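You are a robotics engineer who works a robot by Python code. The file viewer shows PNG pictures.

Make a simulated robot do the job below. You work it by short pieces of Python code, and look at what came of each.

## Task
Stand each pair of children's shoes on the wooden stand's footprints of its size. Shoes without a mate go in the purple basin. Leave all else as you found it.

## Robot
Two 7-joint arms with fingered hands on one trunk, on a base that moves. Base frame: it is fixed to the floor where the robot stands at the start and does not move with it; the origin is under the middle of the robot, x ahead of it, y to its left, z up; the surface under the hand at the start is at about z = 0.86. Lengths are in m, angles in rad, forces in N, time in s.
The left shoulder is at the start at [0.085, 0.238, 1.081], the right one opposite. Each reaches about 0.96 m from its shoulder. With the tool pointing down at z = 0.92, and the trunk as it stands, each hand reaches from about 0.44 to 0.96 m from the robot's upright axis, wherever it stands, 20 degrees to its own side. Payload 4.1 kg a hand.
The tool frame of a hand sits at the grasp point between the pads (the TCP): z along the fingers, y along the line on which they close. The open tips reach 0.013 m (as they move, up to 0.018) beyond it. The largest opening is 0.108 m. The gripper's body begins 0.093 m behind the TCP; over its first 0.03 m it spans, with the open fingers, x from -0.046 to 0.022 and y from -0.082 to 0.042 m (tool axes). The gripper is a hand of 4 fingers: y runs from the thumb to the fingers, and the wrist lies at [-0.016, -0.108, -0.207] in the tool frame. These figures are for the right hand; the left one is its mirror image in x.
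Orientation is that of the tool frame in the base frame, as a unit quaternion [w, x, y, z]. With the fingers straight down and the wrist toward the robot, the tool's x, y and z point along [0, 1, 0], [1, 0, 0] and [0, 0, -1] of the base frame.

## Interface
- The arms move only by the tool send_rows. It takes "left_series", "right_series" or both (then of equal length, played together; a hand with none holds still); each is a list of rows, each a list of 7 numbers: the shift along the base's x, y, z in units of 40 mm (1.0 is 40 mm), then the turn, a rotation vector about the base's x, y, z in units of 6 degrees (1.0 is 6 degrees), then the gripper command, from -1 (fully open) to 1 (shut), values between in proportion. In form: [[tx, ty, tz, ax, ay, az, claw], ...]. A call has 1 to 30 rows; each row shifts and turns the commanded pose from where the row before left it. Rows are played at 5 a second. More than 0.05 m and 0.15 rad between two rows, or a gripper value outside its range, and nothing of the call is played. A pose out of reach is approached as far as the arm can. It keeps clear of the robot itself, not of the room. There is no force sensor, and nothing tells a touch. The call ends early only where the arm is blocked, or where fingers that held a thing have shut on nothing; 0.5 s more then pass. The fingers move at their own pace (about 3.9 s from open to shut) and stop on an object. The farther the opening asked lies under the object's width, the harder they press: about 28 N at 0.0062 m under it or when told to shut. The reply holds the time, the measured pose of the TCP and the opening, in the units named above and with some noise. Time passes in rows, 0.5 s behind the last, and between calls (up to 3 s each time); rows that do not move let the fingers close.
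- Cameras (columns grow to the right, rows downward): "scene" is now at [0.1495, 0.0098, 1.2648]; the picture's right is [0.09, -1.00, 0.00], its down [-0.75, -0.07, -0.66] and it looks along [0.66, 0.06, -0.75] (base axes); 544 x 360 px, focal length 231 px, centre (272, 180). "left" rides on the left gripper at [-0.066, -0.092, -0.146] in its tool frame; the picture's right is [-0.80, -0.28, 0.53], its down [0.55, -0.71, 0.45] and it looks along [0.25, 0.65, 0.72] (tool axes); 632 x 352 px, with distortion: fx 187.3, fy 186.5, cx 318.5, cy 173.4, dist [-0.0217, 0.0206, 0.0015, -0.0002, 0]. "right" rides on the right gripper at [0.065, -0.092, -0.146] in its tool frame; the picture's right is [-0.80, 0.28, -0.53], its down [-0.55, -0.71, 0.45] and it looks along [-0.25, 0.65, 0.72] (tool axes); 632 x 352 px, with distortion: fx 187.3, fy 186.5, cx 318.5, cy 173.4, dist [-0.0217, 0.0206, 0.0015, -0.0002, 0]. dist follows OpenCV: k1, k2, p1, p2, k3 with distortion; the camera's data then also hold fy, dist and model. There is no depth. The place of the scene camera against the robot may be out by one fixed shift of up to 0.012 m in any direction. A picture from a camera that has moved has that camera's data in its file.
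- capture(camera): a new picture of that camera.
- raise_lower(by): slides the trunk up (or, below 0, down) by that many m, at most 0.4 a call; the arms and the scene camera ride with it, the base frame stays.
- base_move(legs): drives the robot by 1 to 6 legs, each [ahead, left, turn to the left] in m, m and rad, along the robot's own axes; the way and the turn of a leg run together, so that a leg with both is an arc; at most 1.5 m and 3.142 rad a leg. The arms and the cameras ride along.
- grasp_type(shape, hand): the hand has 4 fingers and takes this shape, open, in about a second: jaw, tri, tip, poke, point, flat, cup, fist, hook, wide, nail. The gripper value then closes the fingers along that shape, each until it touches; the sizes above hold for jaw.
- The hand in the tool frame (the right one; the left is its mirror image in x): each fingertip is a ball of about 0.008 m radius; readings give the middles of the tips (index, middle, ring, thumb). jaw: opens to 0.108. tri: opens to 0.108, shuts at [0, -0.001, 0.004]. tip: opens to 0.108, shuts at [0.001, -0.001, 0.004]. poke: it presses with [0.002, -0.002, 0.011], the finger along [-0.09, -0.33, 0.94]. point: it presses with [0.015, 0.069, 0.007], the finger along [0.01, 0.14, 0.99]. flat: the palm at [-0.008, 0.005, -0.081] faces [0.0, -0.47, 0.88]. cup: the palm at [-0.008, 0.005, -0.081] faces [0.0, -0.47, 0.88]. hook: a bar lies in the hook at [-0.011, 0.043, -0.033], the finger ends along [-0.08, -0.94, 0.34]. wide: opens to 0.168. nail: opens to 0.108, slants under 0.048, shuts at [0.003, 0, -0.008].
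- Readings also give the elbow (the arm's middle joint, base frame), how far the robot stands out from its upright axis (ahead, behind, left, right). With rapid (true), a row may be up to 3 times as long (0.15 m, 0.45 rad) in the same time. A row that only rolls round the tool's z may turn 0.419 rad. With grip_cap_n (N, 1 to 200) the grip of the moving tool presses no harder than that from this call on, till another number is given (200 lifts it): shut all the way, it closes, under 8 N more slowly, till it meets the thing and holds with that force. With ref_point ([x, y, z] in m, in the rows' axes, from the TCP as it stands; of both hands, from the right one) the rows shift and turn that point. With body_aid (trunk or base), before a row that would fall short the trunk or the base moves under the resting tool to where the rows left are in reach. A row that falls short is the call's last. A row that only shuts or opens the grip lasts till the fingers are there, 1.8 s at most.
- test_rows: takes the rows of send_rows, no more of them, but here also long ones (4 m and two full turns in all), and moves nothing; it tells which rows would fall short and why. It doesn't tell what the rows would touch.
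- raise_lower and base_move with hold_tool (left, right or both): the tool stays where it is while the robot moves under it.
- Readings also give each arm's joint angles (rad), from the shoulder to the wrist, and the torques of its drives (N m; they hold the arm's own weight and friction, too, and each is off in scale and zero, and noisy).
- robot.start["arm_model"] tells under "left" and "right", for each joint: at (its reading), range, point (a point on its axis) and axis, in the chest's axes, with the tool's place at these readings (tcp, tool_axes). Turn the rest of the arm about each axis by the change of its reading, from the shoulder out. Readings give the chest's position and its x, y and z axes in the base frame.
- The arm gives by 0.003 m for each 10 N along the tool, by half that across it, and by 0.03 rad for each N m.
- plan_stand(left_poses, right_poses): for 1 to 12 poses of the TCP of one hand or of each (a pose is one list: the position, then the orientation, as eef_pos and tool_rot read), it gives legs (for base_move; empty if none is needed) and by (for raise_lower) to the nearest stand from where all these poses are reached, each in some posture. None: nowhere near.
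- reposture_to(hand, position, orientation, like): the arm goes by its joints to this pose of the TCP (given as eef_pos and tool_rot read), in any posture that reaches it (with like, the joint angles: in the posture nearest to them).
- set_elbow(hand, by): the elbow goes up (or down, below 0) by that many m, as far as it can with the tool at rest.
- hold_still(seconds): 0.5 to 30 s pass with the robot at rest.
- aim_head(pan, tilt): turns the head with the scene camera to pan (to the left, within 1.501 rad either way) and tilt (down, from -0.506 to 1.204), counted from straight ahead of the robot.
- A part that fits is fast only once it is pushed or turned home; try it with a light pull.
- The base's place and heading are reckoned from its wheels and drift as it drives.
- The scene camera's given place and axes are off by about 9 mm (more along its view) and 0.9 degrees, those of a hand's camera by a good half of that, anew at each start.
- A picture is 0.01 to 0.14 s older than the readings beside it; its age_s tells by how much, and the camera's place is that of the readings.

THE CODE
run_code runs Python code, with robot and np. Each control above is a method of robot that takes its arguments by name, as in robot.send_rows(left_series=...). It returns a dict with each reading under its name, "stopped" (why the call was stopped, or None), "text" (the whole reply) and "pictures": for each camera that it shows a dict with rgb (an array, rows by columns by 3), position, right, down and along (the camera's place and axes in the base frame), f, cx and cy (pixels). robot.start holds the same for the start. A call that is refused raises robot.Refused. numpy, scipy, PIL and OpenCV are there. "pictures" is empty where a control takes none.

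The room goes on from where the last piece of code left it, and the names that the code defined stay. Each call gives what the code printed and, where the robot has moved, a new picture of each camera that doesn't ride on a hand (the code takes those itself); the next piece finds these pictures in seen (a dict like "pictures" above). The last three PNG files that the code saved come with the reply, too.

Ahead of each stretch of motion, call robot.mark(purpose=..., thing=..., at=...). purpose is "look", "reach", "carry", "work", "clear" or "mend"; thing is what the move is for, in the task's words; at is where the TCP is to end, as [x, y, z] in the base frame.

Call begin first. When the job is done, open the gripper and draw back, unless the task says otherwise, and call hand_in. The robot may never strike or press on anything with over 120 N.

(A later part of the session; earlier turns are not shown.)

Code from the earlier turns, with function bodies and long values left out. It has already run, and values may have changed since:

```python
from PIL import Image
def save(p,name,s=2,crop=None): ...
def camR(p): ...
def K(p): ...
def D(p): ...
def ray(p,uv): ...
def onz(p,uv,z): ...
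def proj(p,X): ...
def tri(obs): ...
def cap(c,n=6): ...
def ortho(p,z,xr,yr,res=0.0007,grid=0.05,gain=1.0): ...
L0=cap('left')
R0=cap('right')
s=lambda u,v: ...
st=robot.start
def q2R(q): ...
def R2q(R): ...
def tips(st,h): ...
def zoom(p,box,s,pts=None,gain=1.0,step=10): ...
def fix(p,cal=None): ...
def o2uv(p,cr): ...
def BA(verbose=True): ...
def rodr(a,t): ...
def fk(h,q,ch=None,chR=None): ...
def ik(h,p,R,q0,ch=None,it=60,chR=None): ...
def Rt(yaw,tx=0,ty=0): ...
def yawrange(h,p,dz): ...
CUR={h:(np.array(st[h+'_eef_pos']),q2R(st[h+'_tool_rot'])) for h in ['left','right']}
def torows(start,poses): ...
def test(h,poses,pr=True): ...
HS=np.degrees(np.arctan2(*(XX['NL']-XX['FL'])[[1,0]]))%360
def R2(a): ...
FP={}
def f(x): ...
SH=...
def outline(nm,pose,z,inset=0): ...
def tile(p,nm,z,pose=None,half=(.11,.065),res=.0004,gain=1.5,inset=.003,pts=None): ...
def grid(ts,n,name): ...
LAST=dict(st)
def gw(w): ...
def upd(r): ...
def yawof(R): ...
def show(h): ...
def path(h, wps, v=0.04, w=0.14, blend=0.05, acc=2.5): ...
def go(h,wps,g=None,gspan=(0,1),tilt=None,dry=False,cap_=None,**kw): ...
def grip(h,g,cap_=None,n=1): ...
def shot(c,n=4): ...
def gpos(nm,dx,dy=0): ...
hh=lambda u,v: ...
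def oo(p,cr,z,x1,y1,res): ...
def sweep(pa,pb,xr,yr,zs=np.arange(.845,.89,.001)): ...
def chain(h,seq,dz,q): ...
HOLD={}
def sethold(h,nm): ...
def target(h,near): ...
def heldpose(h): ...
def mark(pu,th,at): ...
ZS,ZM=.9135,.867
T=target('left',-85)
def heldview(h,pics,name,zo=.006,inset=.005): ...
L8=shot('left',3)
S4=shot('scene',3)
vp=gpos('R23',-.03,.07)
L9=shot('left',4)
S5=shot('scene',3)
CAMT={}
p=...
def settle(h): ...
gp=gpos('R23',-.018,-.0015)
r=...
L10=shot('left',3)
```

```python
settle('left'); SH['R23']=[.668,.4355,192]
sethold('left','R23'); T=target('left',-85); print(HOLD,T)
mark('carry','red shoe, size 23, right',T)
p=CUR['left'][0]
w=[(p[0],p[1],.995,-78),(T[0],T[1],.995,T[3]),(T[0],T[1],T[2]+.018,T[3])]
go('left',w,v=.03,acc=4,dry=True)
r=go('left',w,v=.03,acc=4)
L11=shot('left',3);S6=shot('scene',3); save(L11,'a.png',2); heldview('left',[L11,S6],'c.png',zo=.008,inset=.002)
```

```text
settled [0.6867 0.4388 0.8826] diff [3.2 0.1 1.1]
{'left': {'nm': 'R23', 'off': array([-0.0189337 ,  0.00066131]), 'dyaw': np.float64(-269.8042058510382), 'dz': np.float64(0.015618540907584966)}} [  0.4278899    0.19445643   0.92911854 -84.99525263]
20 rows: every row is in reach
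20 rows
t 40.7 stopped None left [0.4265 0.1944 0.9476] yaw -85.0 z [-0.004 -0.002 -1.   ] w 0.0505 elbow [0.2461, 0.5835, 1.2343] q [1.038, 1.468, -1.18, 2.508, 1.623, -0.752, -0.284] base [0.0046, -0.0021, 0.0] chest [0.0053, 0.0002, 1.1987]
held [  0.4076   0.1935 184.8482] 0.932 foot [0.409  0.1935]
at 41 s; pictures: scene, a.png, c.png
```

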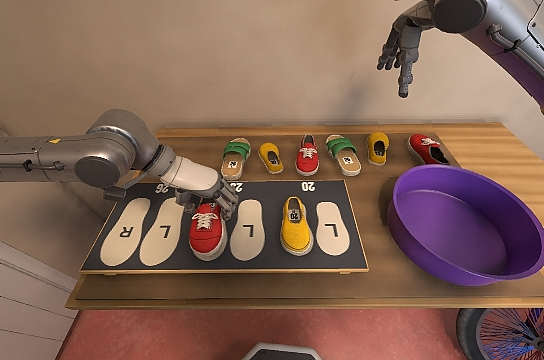

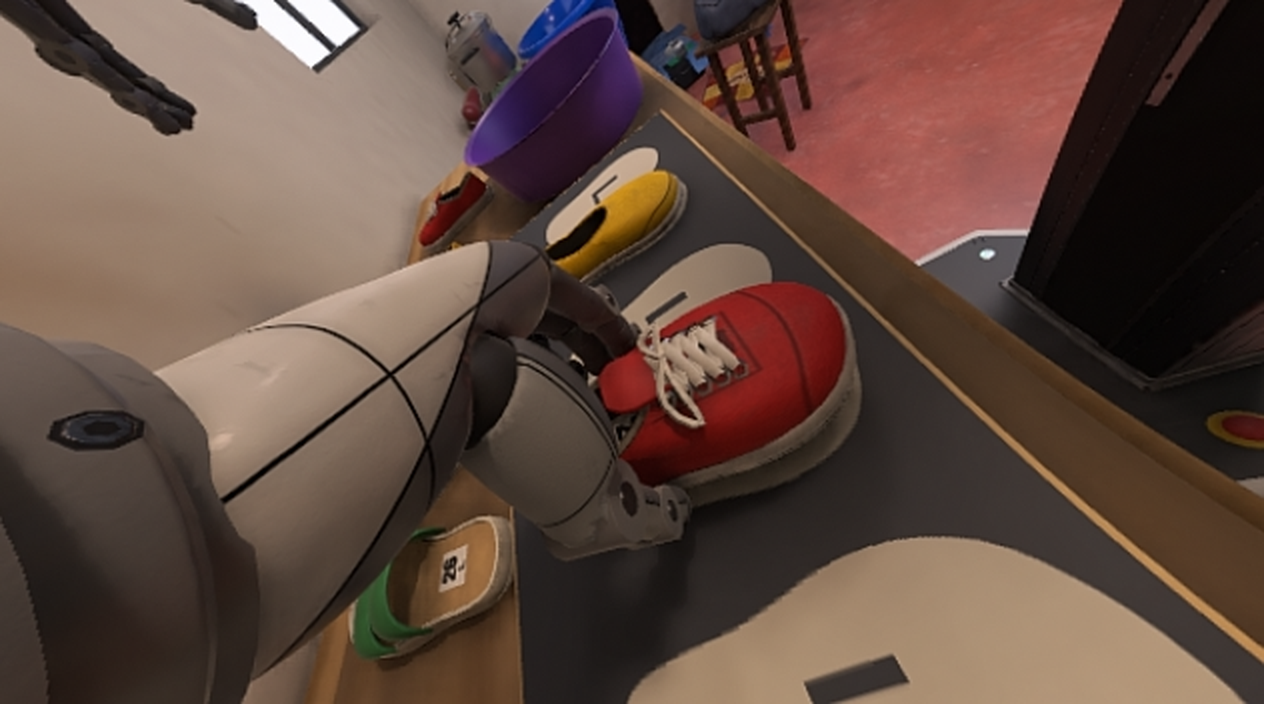

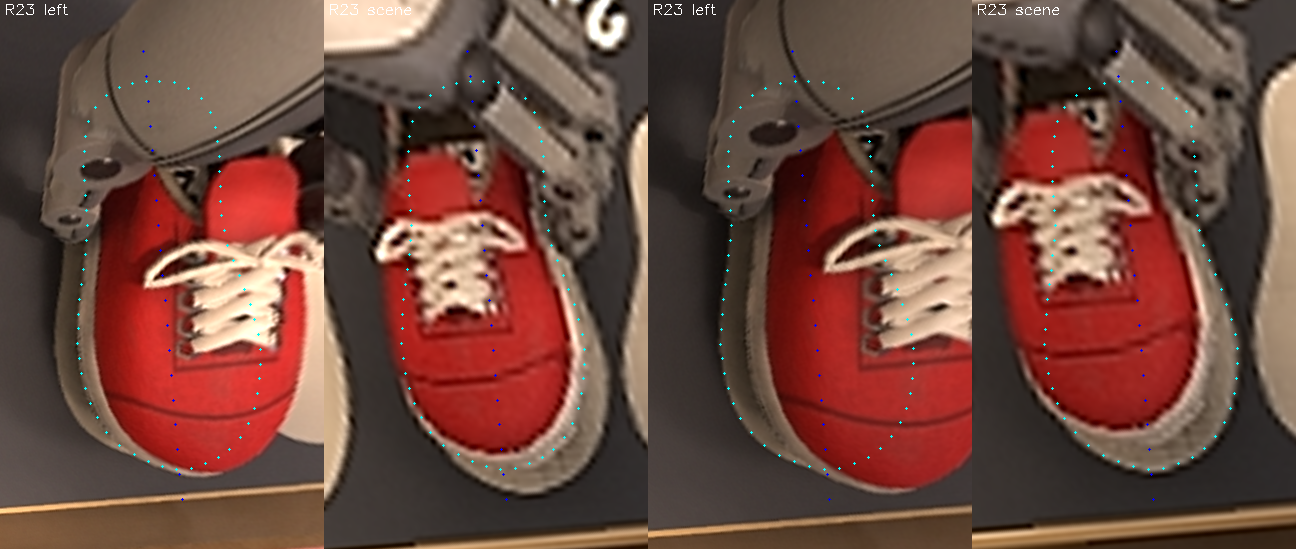

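```python
settle('left')
r=go('left',[(T[0]+.001,T[1]+.0005,T[2],T[3])],v=.012)
print(LAST['left_joint torques'])
if not r['stopped'] and CUR['left'][0][2]<T[2]+.004:
    mark('clear','red shoe, size 23, right',[T[0],T[1],1.03])
    r=grip('left',gw(.074))
L12=shot('left',3);S7=shot('scene',3); heldview('left',[L12,S7],'c.png',zo=.008,inset=.002)
gp=gpos('L26',-.016,.0015); p=CUR['left'][0]
test('left',[((p[0]+.005,p[1],1.03),Rt(-85)),((.55,.2,1.03),Rt(0)),((gp[0],gp[1],.98),Rt(88)),((gp[0],gp[1],.8815),Rt(88))]);
```

```text
settled [0.4264 0.1947 0.9496] diff [-0.1  0.3  2. ]
4 rows
t 42.0 stopped None left [0.4286 0.1952 0.9268] yaw -85.0 z [-0.004 -0.002 -1.   ] w 0.0506 elbow [0.2539, 0.5845, 1.2228] q [1.005, 1.44, -1.227, 2.487, 1.552, -0.723, -0.288] base [0.0046, -0.0021, 0.0] chest [0.0046, 0.0002, 1.2017]
[10.73, 7.64, 6.72, 0.47, -0.67, 0.79, 0.02]
t 43.7 stopped None left [0.4286 0.1953 0.9268] yaw -85.0 z [-0.004 -0.002 -1.   ] w 0.0752 elbow [0.2539, 0.5845, 1.2228] q [1.005, 1.44, -1.227, 2.487, 1.552, -0.723, -0.288] base [0.0046, -0.0021, 0.0] chest [0.0046, 0.0002, 1.2016]
[[-0.0084, 0.0454, 0.0051], [0.0097, 0.0482, 0.0042], [0.0275, 0.0444, 0.0007], [0.0048, -0.045, 0.002]]
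held [  0.4097   0.1944 184.8482] 0.9112 foot [0.409  0.1935]
every row is in reach
left fingertips at the last pose, as now bent (base frame): [[0.676, 0.24, 0.877], [0.657, 0.244, 0.877], [0.64, 0.241, 0.88], [0.659, 0.15, 0.879]]
at 44 s; pictures: scene, c.png
```

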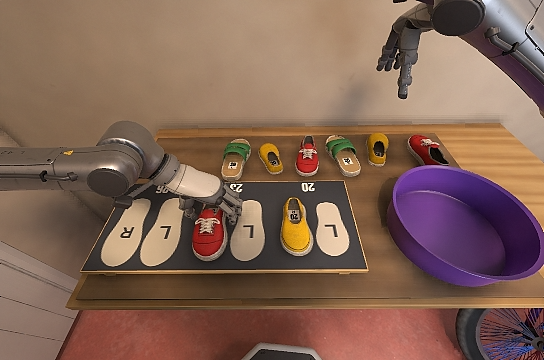

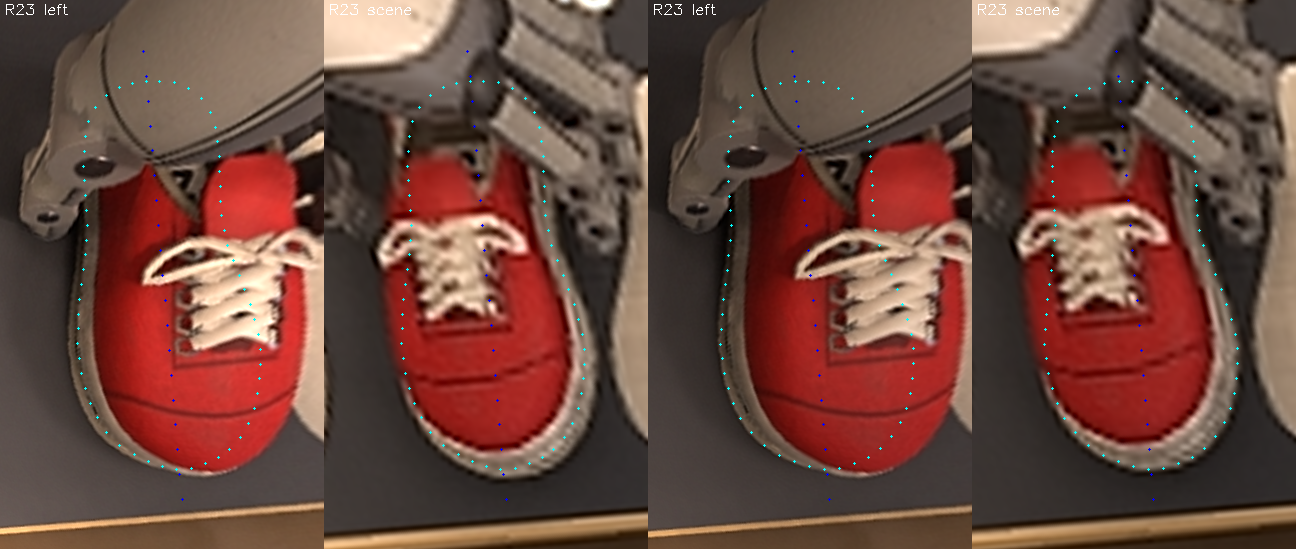

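```python
settle('left'); p=CUR['left'][0]
mark('reach','green sandal, size 26, left',[*gp,.8815])
w=[(p[0]+.012,p[1]+.001,1.035,-85),(gp[0]-.02,gp[1],1.02,78),(gp[0],gp[1],.955,88)]
go('left',w,w=.145,acc=2,dry=True) if False else None
Q=path('left',w,w=.145,acc=2); print(len(Q))
r=go('left',w,g=gw(.088),gspan=(.2,.6),w=.145,acc=2)
L13=shot('left',3);S8=shot('scene',3); save(L13,'a.png',2)
grid([tile(fix(L13),'L26',.886,gain=1.6,inset=.001),tile(fix(S8),'L26',.886,gain=1.1,inset=.001),tile(fix(L13),'L20',.874,gain=1.6,inset=.005),tile(fix(S8),'R23',ZS,np.r_[FP['R23'],HS],gain=1.,inset=0)],4,'b.png')
```

```text
settled [0.4288 0.1957 0.9285] diff [0.2 0.4 1.7]
25
25 rows
t 49.3 stopped None left [0.667  0.1936 0.9551] yaw 87.8 z [-0.006 -0.002 -1.   ] w 0.0872 elbow [0.4518, 0.3484, 1.2795] q [1.637, 0.728, -1.707, 1.709, 1.492, -1.777, 2.805] base [0.0046, -0.0021, 0.0] chest [0.0056, -0.0011, 1.1986]
at 49 s; pictures: scene, a.png, b.png
```

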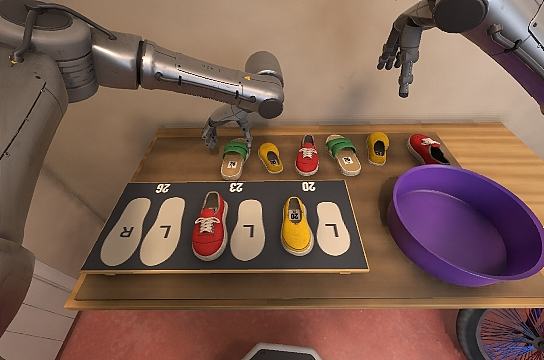

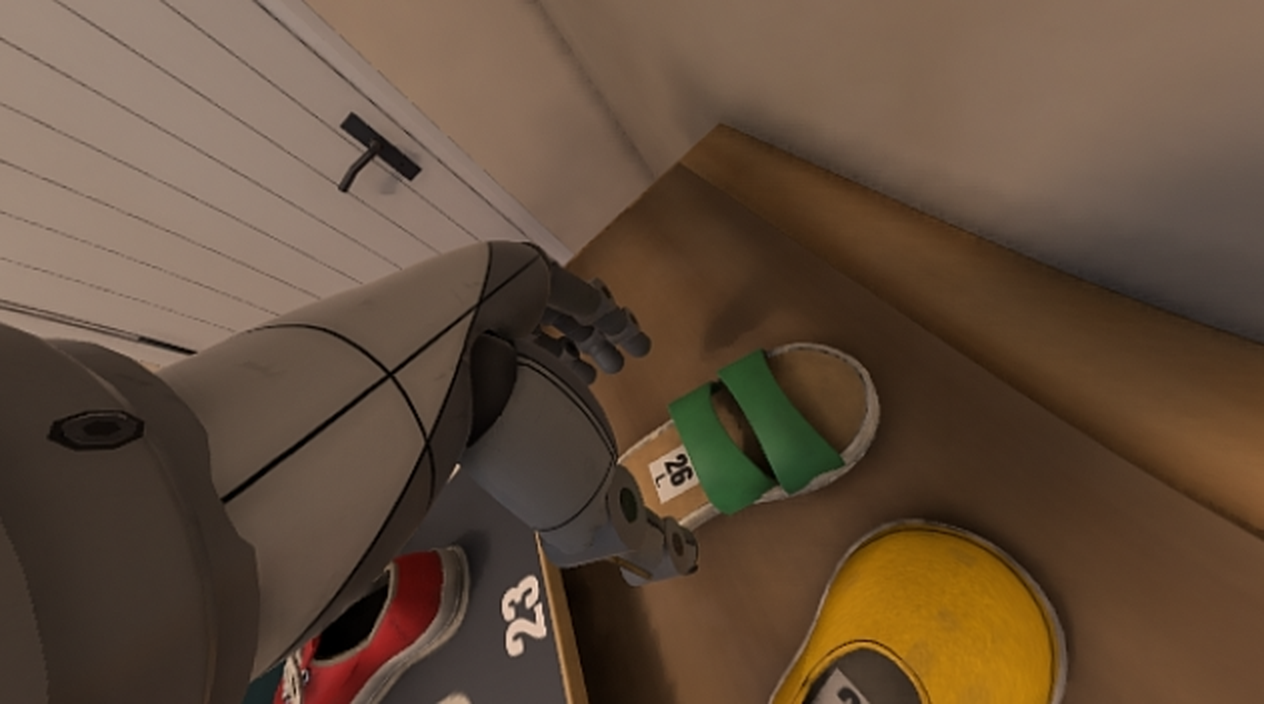

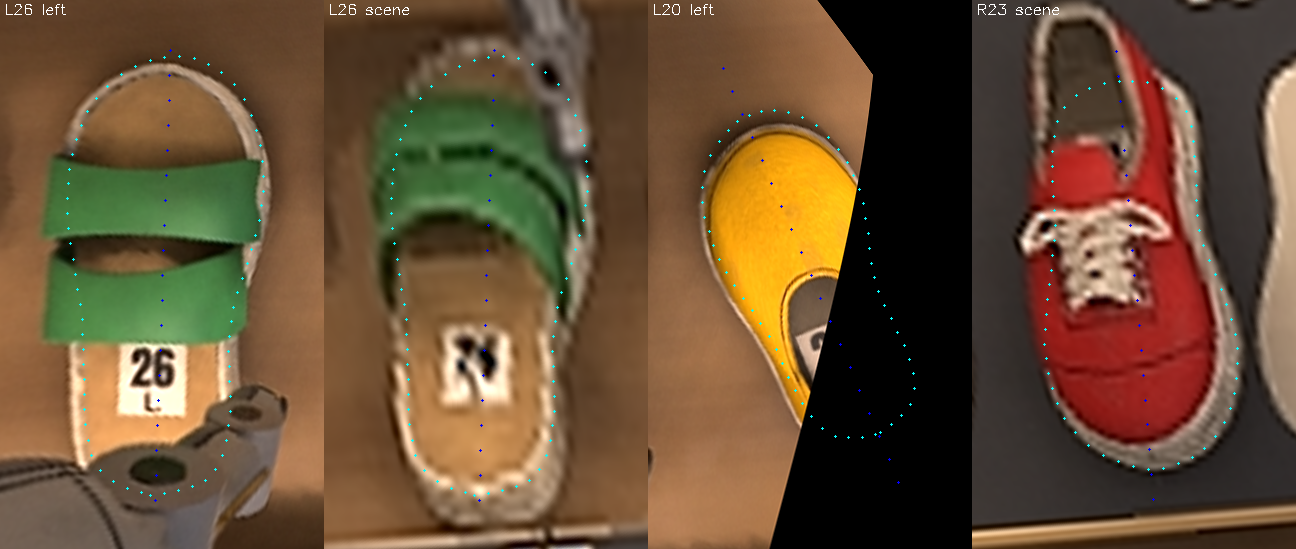

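```python
settle('left'); SH['L26']=[.680,.1962,-2]; gp=gpos('L26',-.016,.0015)
mark('reach','green sandal, size 26, left',[*gp,.8815])
r=go('left',[(gp[0],gp[1],.8815,88)],v=.025)
print(gp,LAST['left_joint torques'])
if not r['stopped'] and CUR['left'][0][2]<.8855:
    r=grip('left',1.,cap_=20,n=4)
L14=shot('left',3); save(L14,'a.png',2)
grid([tile(fix(L14),'L26',.886,gain=1.8,res=.0003,inset=.001)],1,'b.png')
```

```text
settled [0.6657 0.1931 0.9562] diff [-1.3 -0.5  1.1]
5 rows
t 50.6 stopped None left [0.6632 0.2002 0.8794] yaw 88.2 z [ 0.    0.01 -1.  ] w 0.0868 elbow [0.4609, 0.3447, 1.2334] q [1.531, 0.677, -1.765, 1.665, 1.395, -1.7, 2.847] base [0.0046, -0.0021, 0.0] chest [0.005, -0.0011, 1.1986]
[0.6640621  0.19825748] [17.18, 3.75, 5.14, -1.23, -0.18, 0.27, -0.09]
t 54.1 stopped None left [0.6621 0.1997 0.8816] yaw 88.1 z [ 0.004  0.004 -1.   ] w 0.0642 elbow [0.4604, 0.3422, 1.2327] q [1.531, 0.679, -1.763, 1.667, 1.396, -1.698, 2.847] base [0.0046, -0.0021, 0.0] chest [0.0048, -0.0011, 1.1984]
[[-0.0087, 0.0412, 0.0038], [0.0087, 0.0419, 0.0047], [0.0272, 0.0362, -0.0001], [0.0039, -0.0412, 0.0032]]
at 54 s; pictures: scene, a.png, b.png
```

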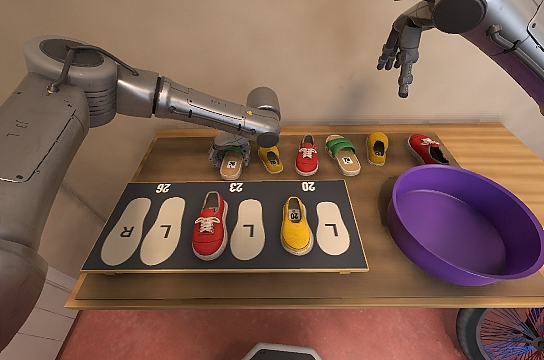

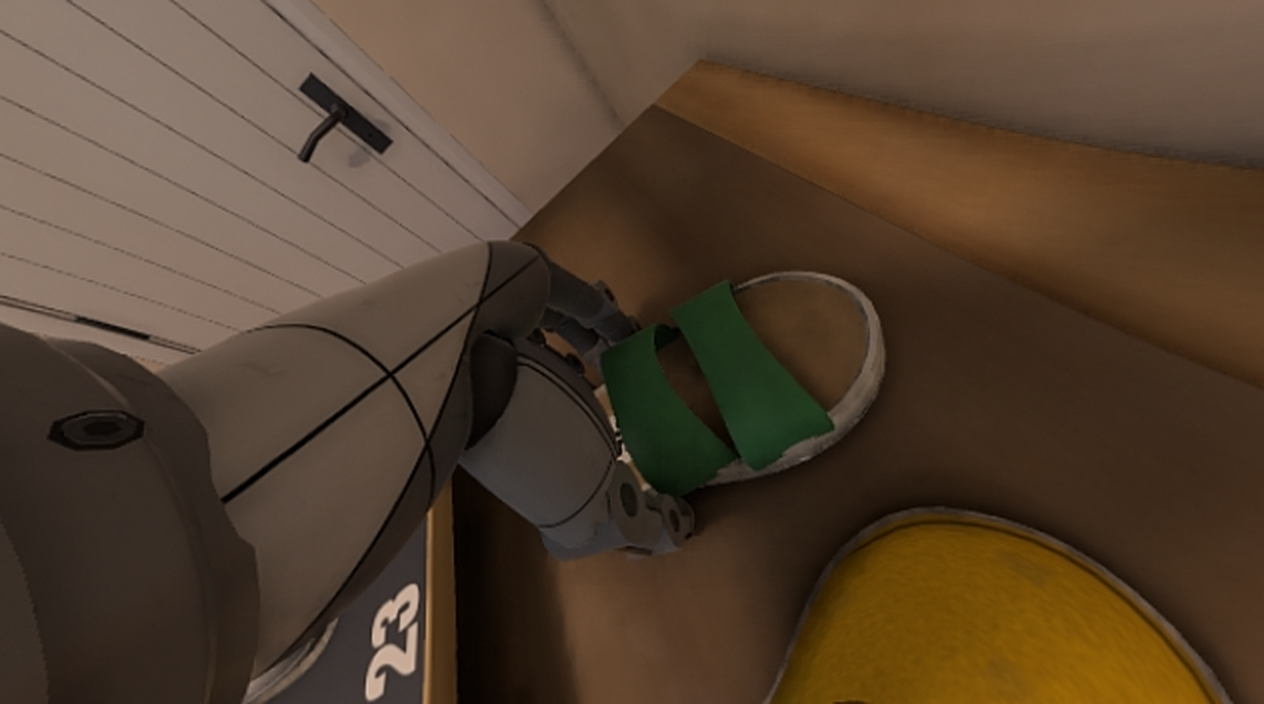

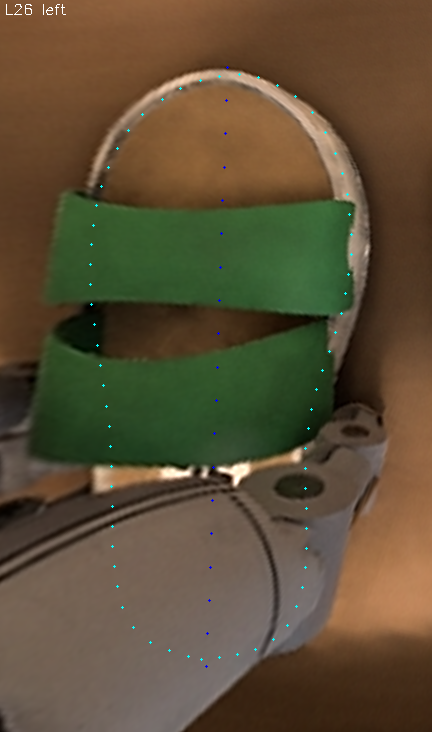

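```python
settle('left'); SH['L26']=[.6805,.1985,-3.7]
sethold('left','L26'); T=target('left',-85); print(HOLD,T)
mark('carry','green sandal, size 26, left',T)
p=CUR['left'][0]
w=[(p[0],p[1],1.02,88),(T[0]+.003,T[1]+.003,1.025,T[3]),(T[0],T[1],T[2]+.02,T[3])]
Q=path('left',w,v=.034,w=.147,acc=3,blend=.055); print(len(Q),Q[[0,1,2,3,4,5,-6,-5,-4,-3,-2,-1]].round(3))
r=go('left',w,v=.034,w=.147,acc=3,blend=.055)
L15=shot('left',3);S9=shot('scene',3); save(L15,'a.png',2); heldview('left',[L15,S9],'c.png',zo=.019,inset=.001)
```

```text
settled [0.6631 0.1985 0.8821] diff [ 1.  -1.2  0.5]
{'left': {'nm': 'L26', 'off': array([-0.01731811, -0.00116676]), 'dyaw': np.float64(91.82026607465389), 'dz': np.float64(0.015058737696827862)}} [  0.41710655   0.30741159   0.92855874 -83.3707807 ]
28 [[  0.663   0.198   0.891  88.112]
 [  0.663   0.198   0.91   88.096]
 [  0.663   0.198   0.938  88.071]
 [  0.663   0.199   0.971  87.927]
 [  0.655   0.202   1.     82.368]
 [  0.644   0.207   1.013  74.254]
 [  0.448   0.297   1.021 -63.698]
 [  0.436   0.303   1.016 -71.813]
 [  0.424   0.307   1.003 -79.928]
 [  0.418   0.309   0.977 -83.371]
 [  0.417   0.308   0.958 -83.371]
 [  0.417   0.307   0.949 -83.371]]
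28 rows
t 60.2 stopped None left [0.4177 0.3093 0.9443] yaw -83.1 z [-0.006 -0.002 -1.   ] w 0.0621 elbow [0.1865, 0.5834, 1.3432] q [1.838, 1.695, -2.147, 2.381, 2.135, -0.578, -0.932] base [0.0046, -0.0021, 0.0] chest [0.0039, 0.0007, 1.1988]
held [   0.4006    0.3066 -174.939 ] 0.9292 foot [0.3999 0.3048]
at 60 s; pictures: scene, a.png, c.png
```

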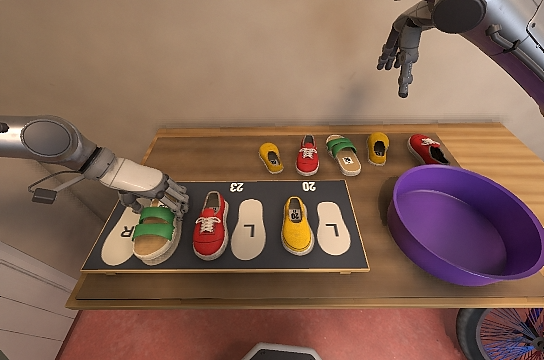

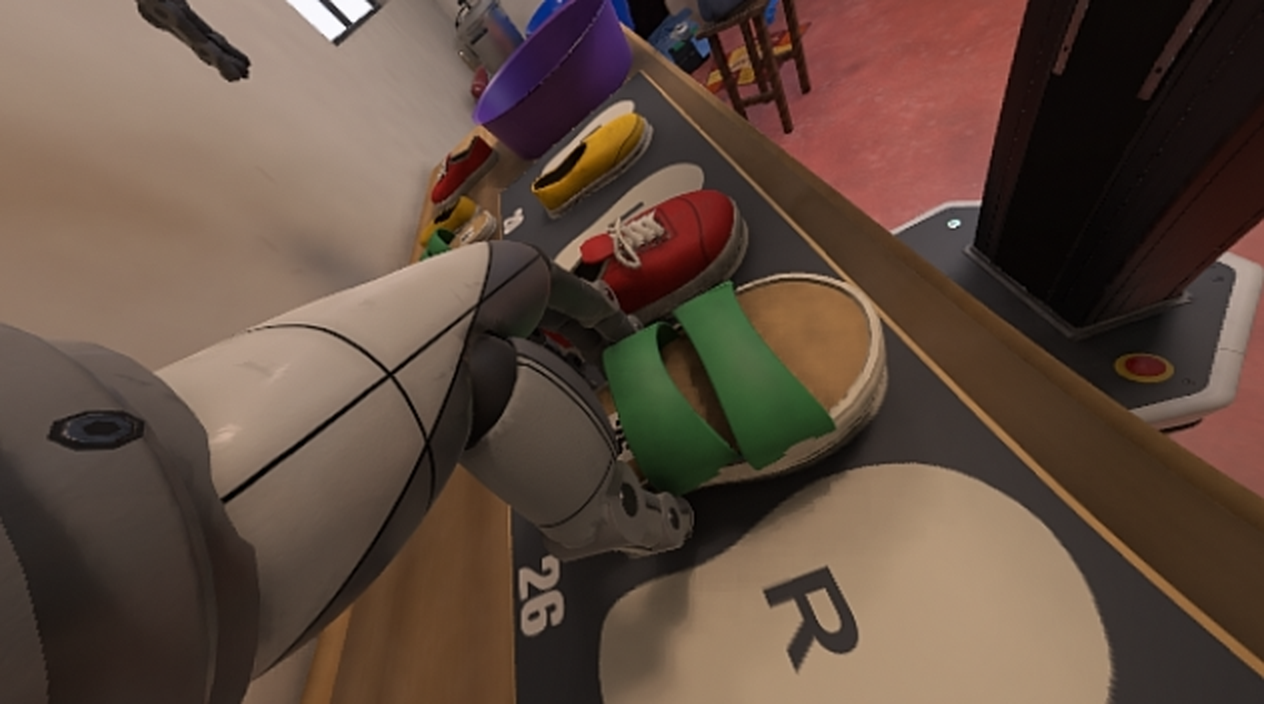

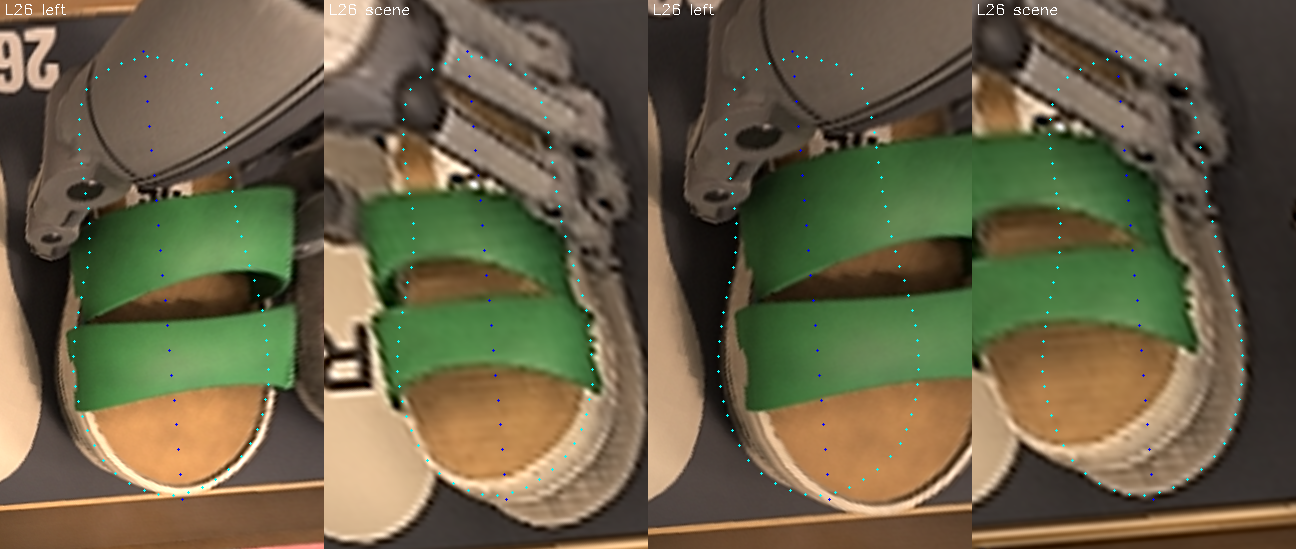

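```python
settle('left')
r=go('left',[(T[0],T[1]+.0005,T[2],T[3])],v=.012)
print(LAST['left_joint torques'])
if not r['stopped'] and CUR['left'][0][2]<T[2]+.004:
    mark('clear','green sandal, size 26, left',[.46,.62,1.1])
    r=grip('left',gw(.082))
    p=CUR['left'][0]
    r=go('left',[(p[0]+.006,p[1],1.04,T[3]),(.46,.62,1.1,-55)],acc=3)
S10=shot('scene',3); R1=shot('right',3)
Image.fromarray(ortho(fix(S10),ZS,(0.25,0.62),(-0.2,0.5),.0006)).save('a.png')
save(R1,'b.png',2)
SH['X']=[.733,-.414,6]
grid([tile(fix(p),nm,.874,gain=1.5 if p is R1 else 1.1,inset=.004 if nm=='Y' else .001) for nm in ['Y','X'] for p in (R1,S10) ],4,'c.png')
```

```text
settled [0.4186 0.3088 0.9457] diff [ 0.9 -0.5  1.4]
4 rows
t 61.5 stopped None left [0.4161 0.3084 0.9278] yaw -83.5 z [ 0.    -0.004 -1.   ] w 0.0617 elbow [0.1919, 0.5847, 1.3406] q [1.791, 1.674, -2.152, 2.377, 2.119, -0.532, -0.956] base [0.0046, -0.0021, 0.0] chest [0.004, 0.0005, 1.1988]
[10.46, -0.79, 6.57, -0.38, -0.26, 0.53, 0.17]
t 63.0 stopped None left [0.4171 0.3081 0.9291] yaw -83.5 z [-0.002 -0.004 -1.   ] w 0.0821 elbow [0.1919, 0.5847, 1.3406] q [1.791, 1.674, -2.15, 2.374, 2.122, -0.534, -0.96] base [0.0046, -0.0021, 0.0] chest [0.0038, 0.0005, 1.1988]
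[[-0.009, 0.0493, 0.0037], [0.0105, 0.0489, 0.004], [0.0282, 0.0488, 0.0011], [0.0065, -0.0497, 0.0032]]
13 rows
t 66.2 stopped None left [0.4592 0.619  1.0991] yaw -55.1 z [ 0.003 -0.001 -1.   ] w 0.0815 elbow [0.0845, 0.6021, 1.3247] q [1.983, 1.977, -1.979, 1.576, 2.403, -1.286, -1.129] base [0.0046, -0.0021, 0.0] chest [0.0041, 0.0018, 1.2002]
at 66 s; pictures: scene, a.png, b.png, c.png
```

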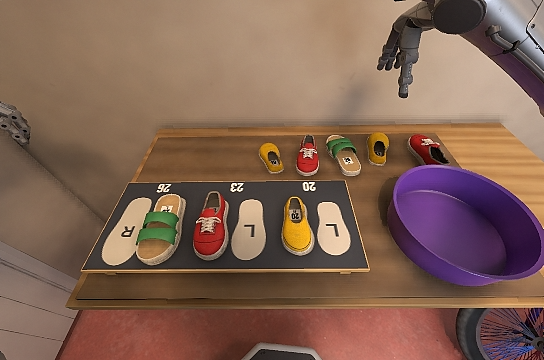

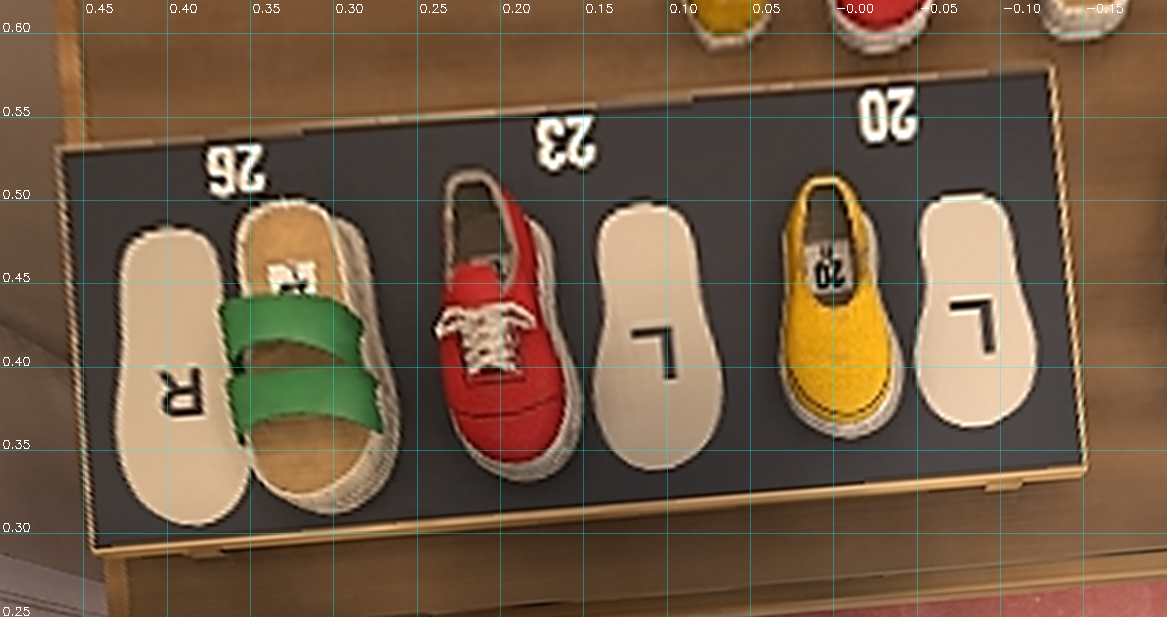

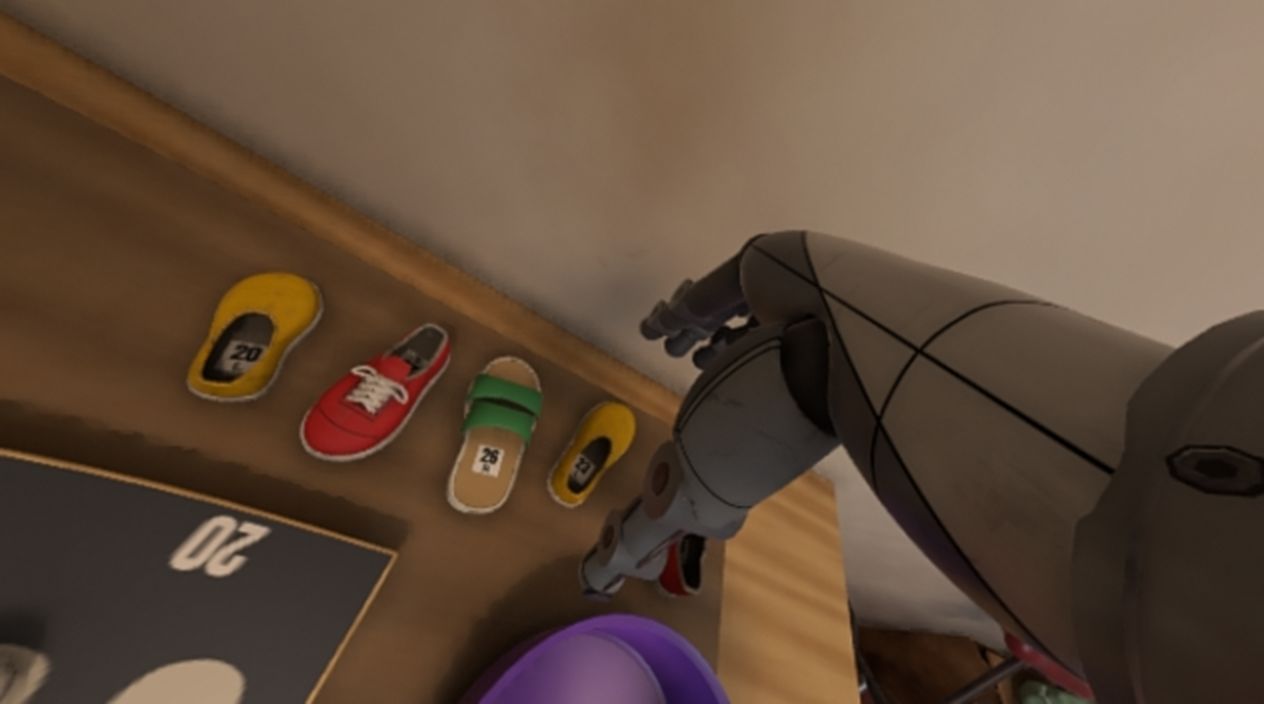

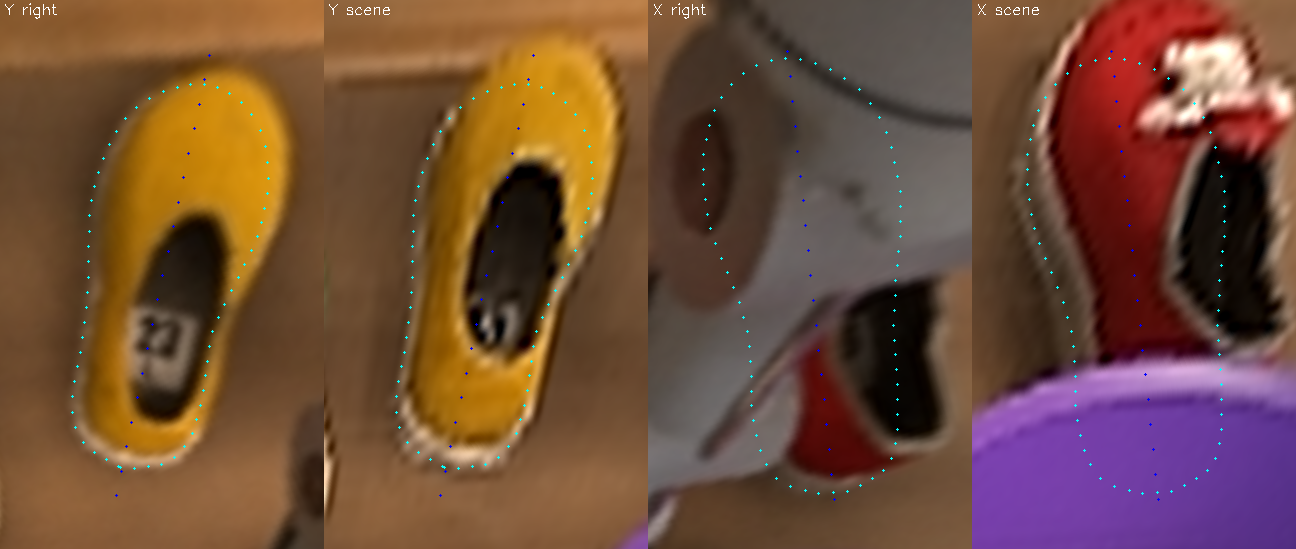

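```python
settle('right'); SH['R26']=[.7205,-.1455,12]; gp=gpos('R26',-.016,-.0015)
mark('reach','green sandal, size 26, right',[*gp,.8815])
w=[(gp[0],gp[1],1.02,-70),(gp[0],gp[1],.96,-78)]
go('right',w,dry=True)
r=go('right',w,g=gw(.086))
R2p=shot('right',4);S11=shot('scene',3); save(R2p,'a.png',2)
grid([tile(fix(R2p),'R26',.886,gain=1.6,inset=.001,res=.0003),tile(fix(S11),'R26',.886,gain=1.1,inset=.001,res=.0003),tile(fix(R2p),'L23',.878,gain=2.4,inset=.002,res=.0003),tile(fix(R2p),'Y',.874,gain=1.6,inset=.005,res=.0003)],4,'b.png')
```

```text
settled [ 0.6498 -0.1809  1.1638] diff [ 0.3  1.1 -0.3]
12 rows: every row is in reach
12 rows
t 69.8 stopped None right [ 0.7016 -0.1504  0.9623] yaw -78.1 z [-0.001 -0.006 -1.   ] w 0.0864 elbow [0.4648, -0.3224, 1.2469] q [1.566, 0.627, -1.587, 1.573, 1.33, -1.829, 2.601] base [0.0046, -0.0021, 0.0] chest [0.0043, 0.0026, 1.1997]
at 70 s; pictures: scene, a.png, b.png
```

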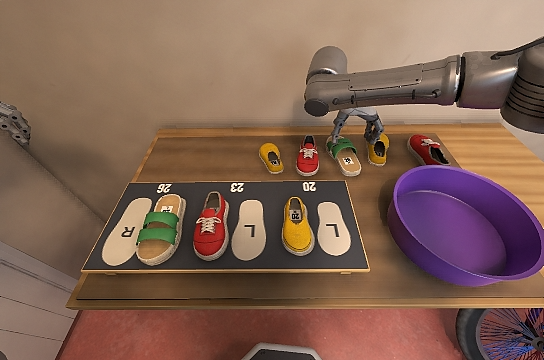

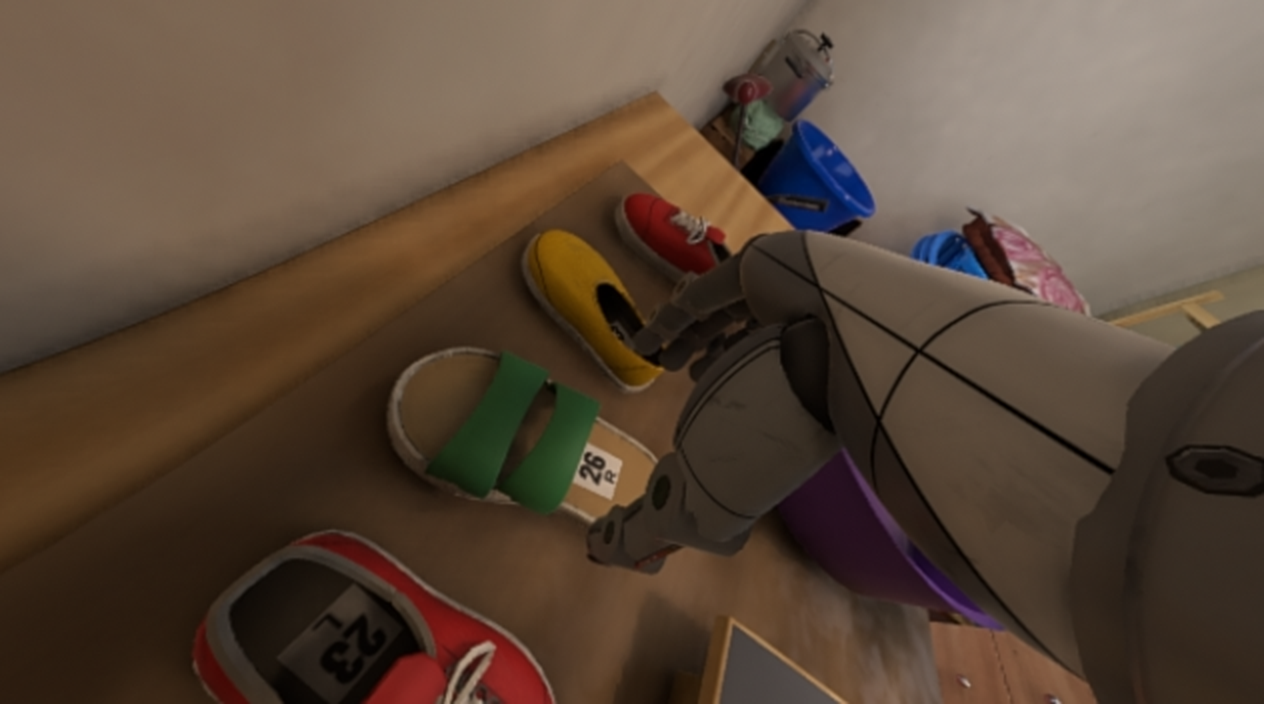

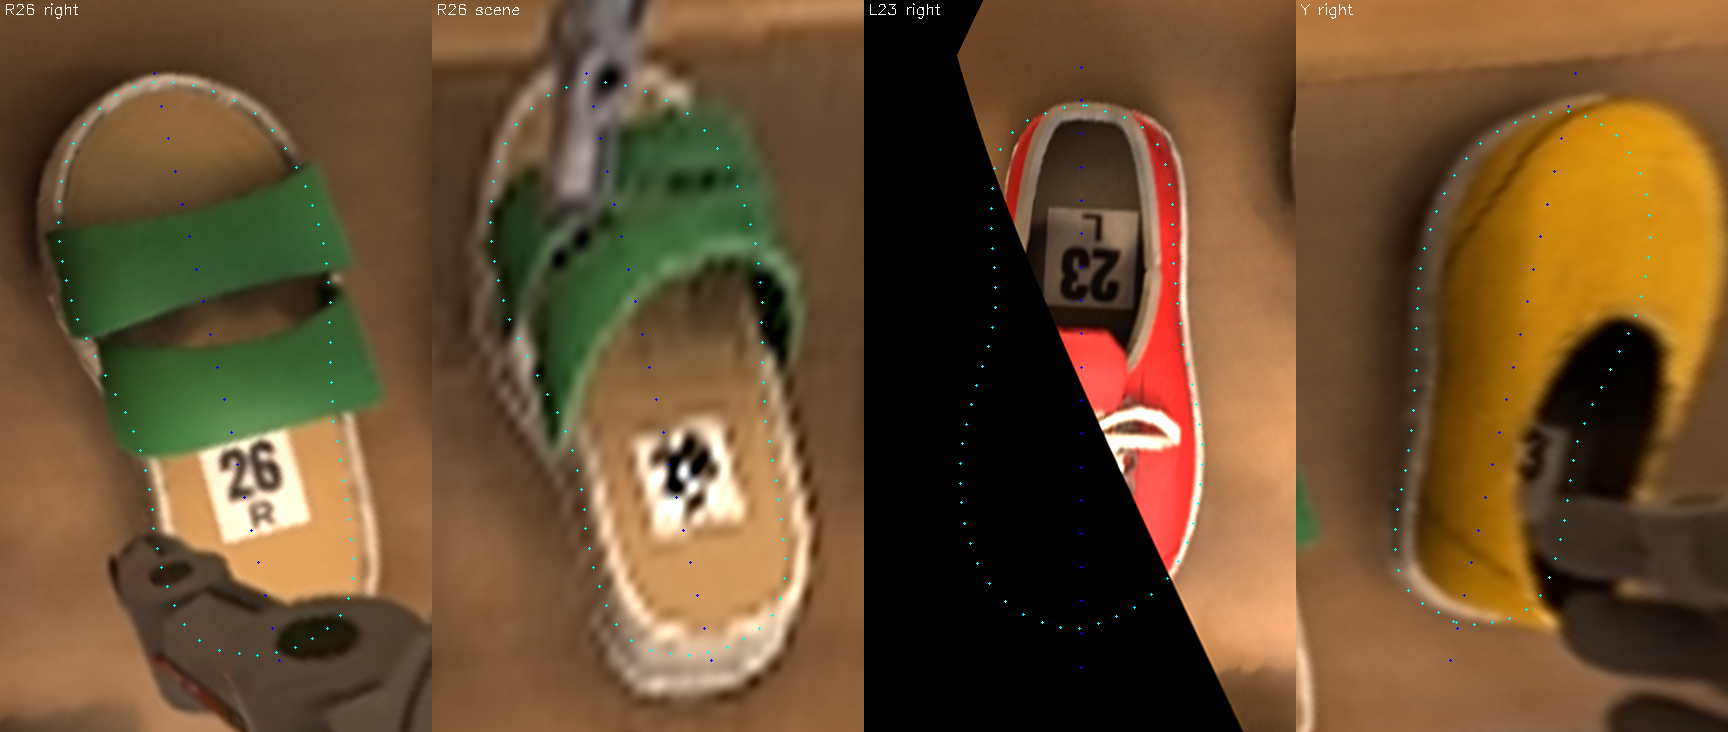

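```python
settle('right'); SH['R26']=[.722,-.148,13]; gp=gpos('R26',-.017,-.0015)
mark('reach','green sandal, size 26, right',[*gp,.8815])
r=go('right',[(gp[0],gp[1],.93,-77),(gp[0],gp[1],.8825,-77)],v=.025,g=gw(.082),gspan=(0,.2),blend=.015)
print(gp,LAST['right_joint torques'])
if not r['stopped'] and CUR['right'][0][2]<.886:
    r=grip('right',1.,cap_=20,n=4)
R3=shot('right',3); save(R3,'a.png',2)
grid([tile(fix(R3),'R26',.886,gain=1.8,res=.0003,inset=.001)],1,'b.png')
```

```text
settled [ 0.7039 -0.1506  0.9628] diff [ 2.3 -0.2  0.5]
6 rows
t 71.5 stopped None right [ 0.7054 -0.1527  0.8811] yaw -77.0 z [ 0.    -0.004 -1.   ] w 0.0826 elbow [0.4661, -0.3151, 1.1994] q [1.466, 0.569, -1.653, 1.504, 1.237, -1.726, 2.609] base [0.0046, -0.0021, 0.0] chest [0.0036, 0.0015, 1.1977]
[ 0.70577314 -0.15328572] [24.89, 7.43, 5.75, -2.36, -1.54, -0.65, 0.02]
t 74.0 stopped None right [ 0.7055 -0.1531  0.8812] yaw -77.0 z [ 0.001 -0.006 -1.   ] w 0.0617 elbow [0.4661, -0.3151, 1.1994] q [1.466, 0.569, -1.653, 1.504, 1.237, -1.728, 2.609] base [0.0046, -0.0021, 0.0] chest [0.0038, 0.0012, 1.198]
[[0.0081, 0.0381, 0.0041], [-0.01, 0.0365, 0.0045], [-0.0275, 0.0351, -0.0006], [-0.0045, -0.0423, 0.0028]]
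at 74 s; pictures: scene, a.png, b.png
```

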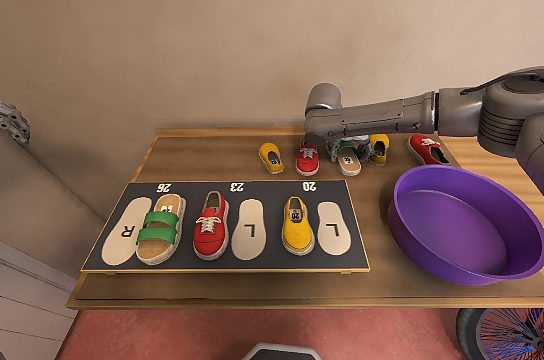

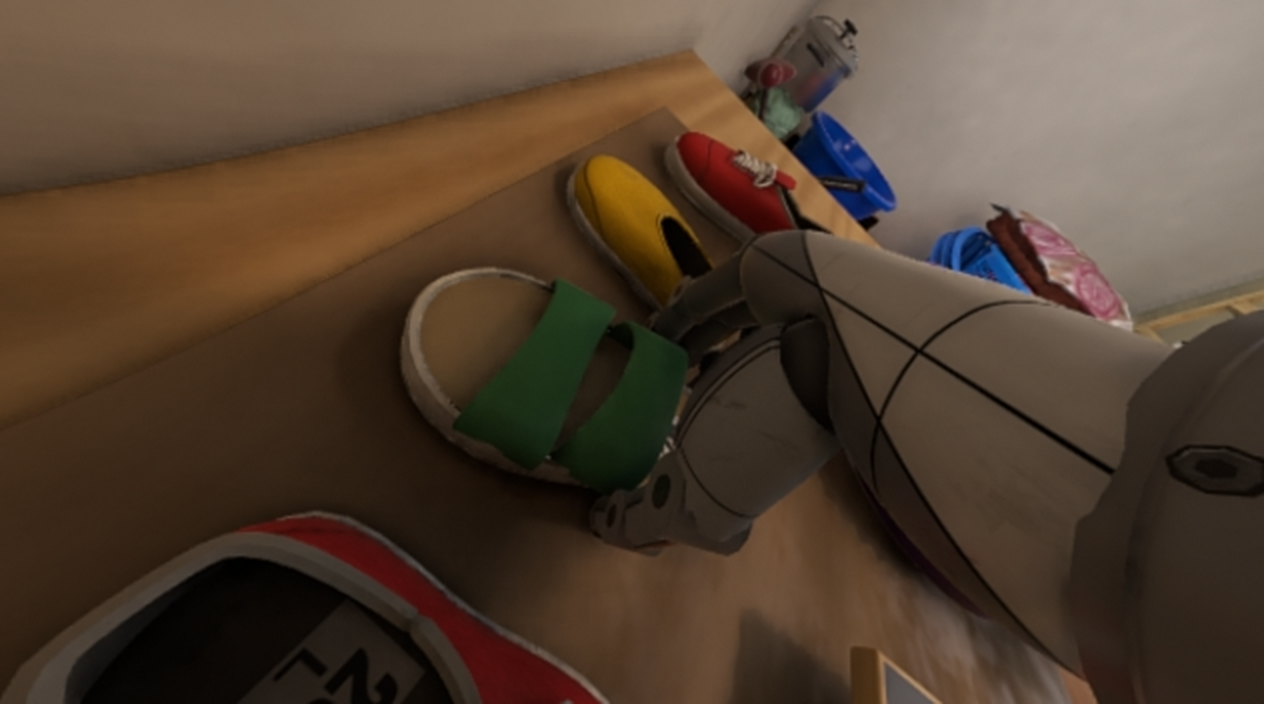

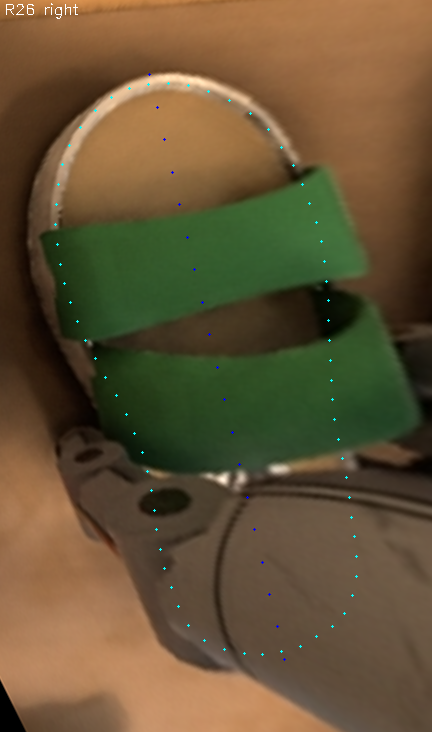

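```python
settle('right'); SH['R26']=[.7235,-.147,12.5]
sethold('right','R26'); T=target('right',95); print(HOLD['right'],T)
mark('carry','green sandal, size 26, right',T)
p=CUR['right'][0]
w=[(p[0],p[1],1.02,-77),(T[0],T[1],1.035,T[3]),(T[0],T[1]+.002,T[2]+.05,T[3])]
go('right',w,v=.034,w=.147,acc=3,blend=.055,dry=True)
r=go('right',w,v=.034,w=.147,acc=3,blend=.055)
R4=shot('right',3);S12=shot('scene',3);L16=shot('left',3); save(R4,'a.png',2);save(L16,'b.png',2); heldview('right',[R4,L16],'c.png',zo=.019,inset=.001)
```

```text
settled [ 0.7064 -0.1537  0.8817] diff [ 0.9 -0.6  0.5]
{'nm': 'R26', 'off': array([-0.01819717, -0.00284784]), 'dyaw': np.float64(-89.59614316318356), 'dz': np.float64(0.014706771345754266)} [ 0.41028275  0.39669302  0.92820677 95.21281006]
28 rows: every row is in reach
28 rows
t 80.8 stopped None right [0.4086 0.3971 0.9752] yaw 95.0 z [-0.002 -0.006 -1.   ] w 0.0612 elbow [0.4261, -0.0453, 1.2681] q [1.848, -0.058, -1.518, 1.463, 1.576, -0.637, 0.29] base [0.0046, -0.0021, 0.0] chest [0.0036, 0.0042, 1.1995]
held [  0.3907   0.3928 184.6403] 0.9605 foot [0.3924 0.3923]
at 81 s; pictures: scene, a.png, b.png, c.png
```

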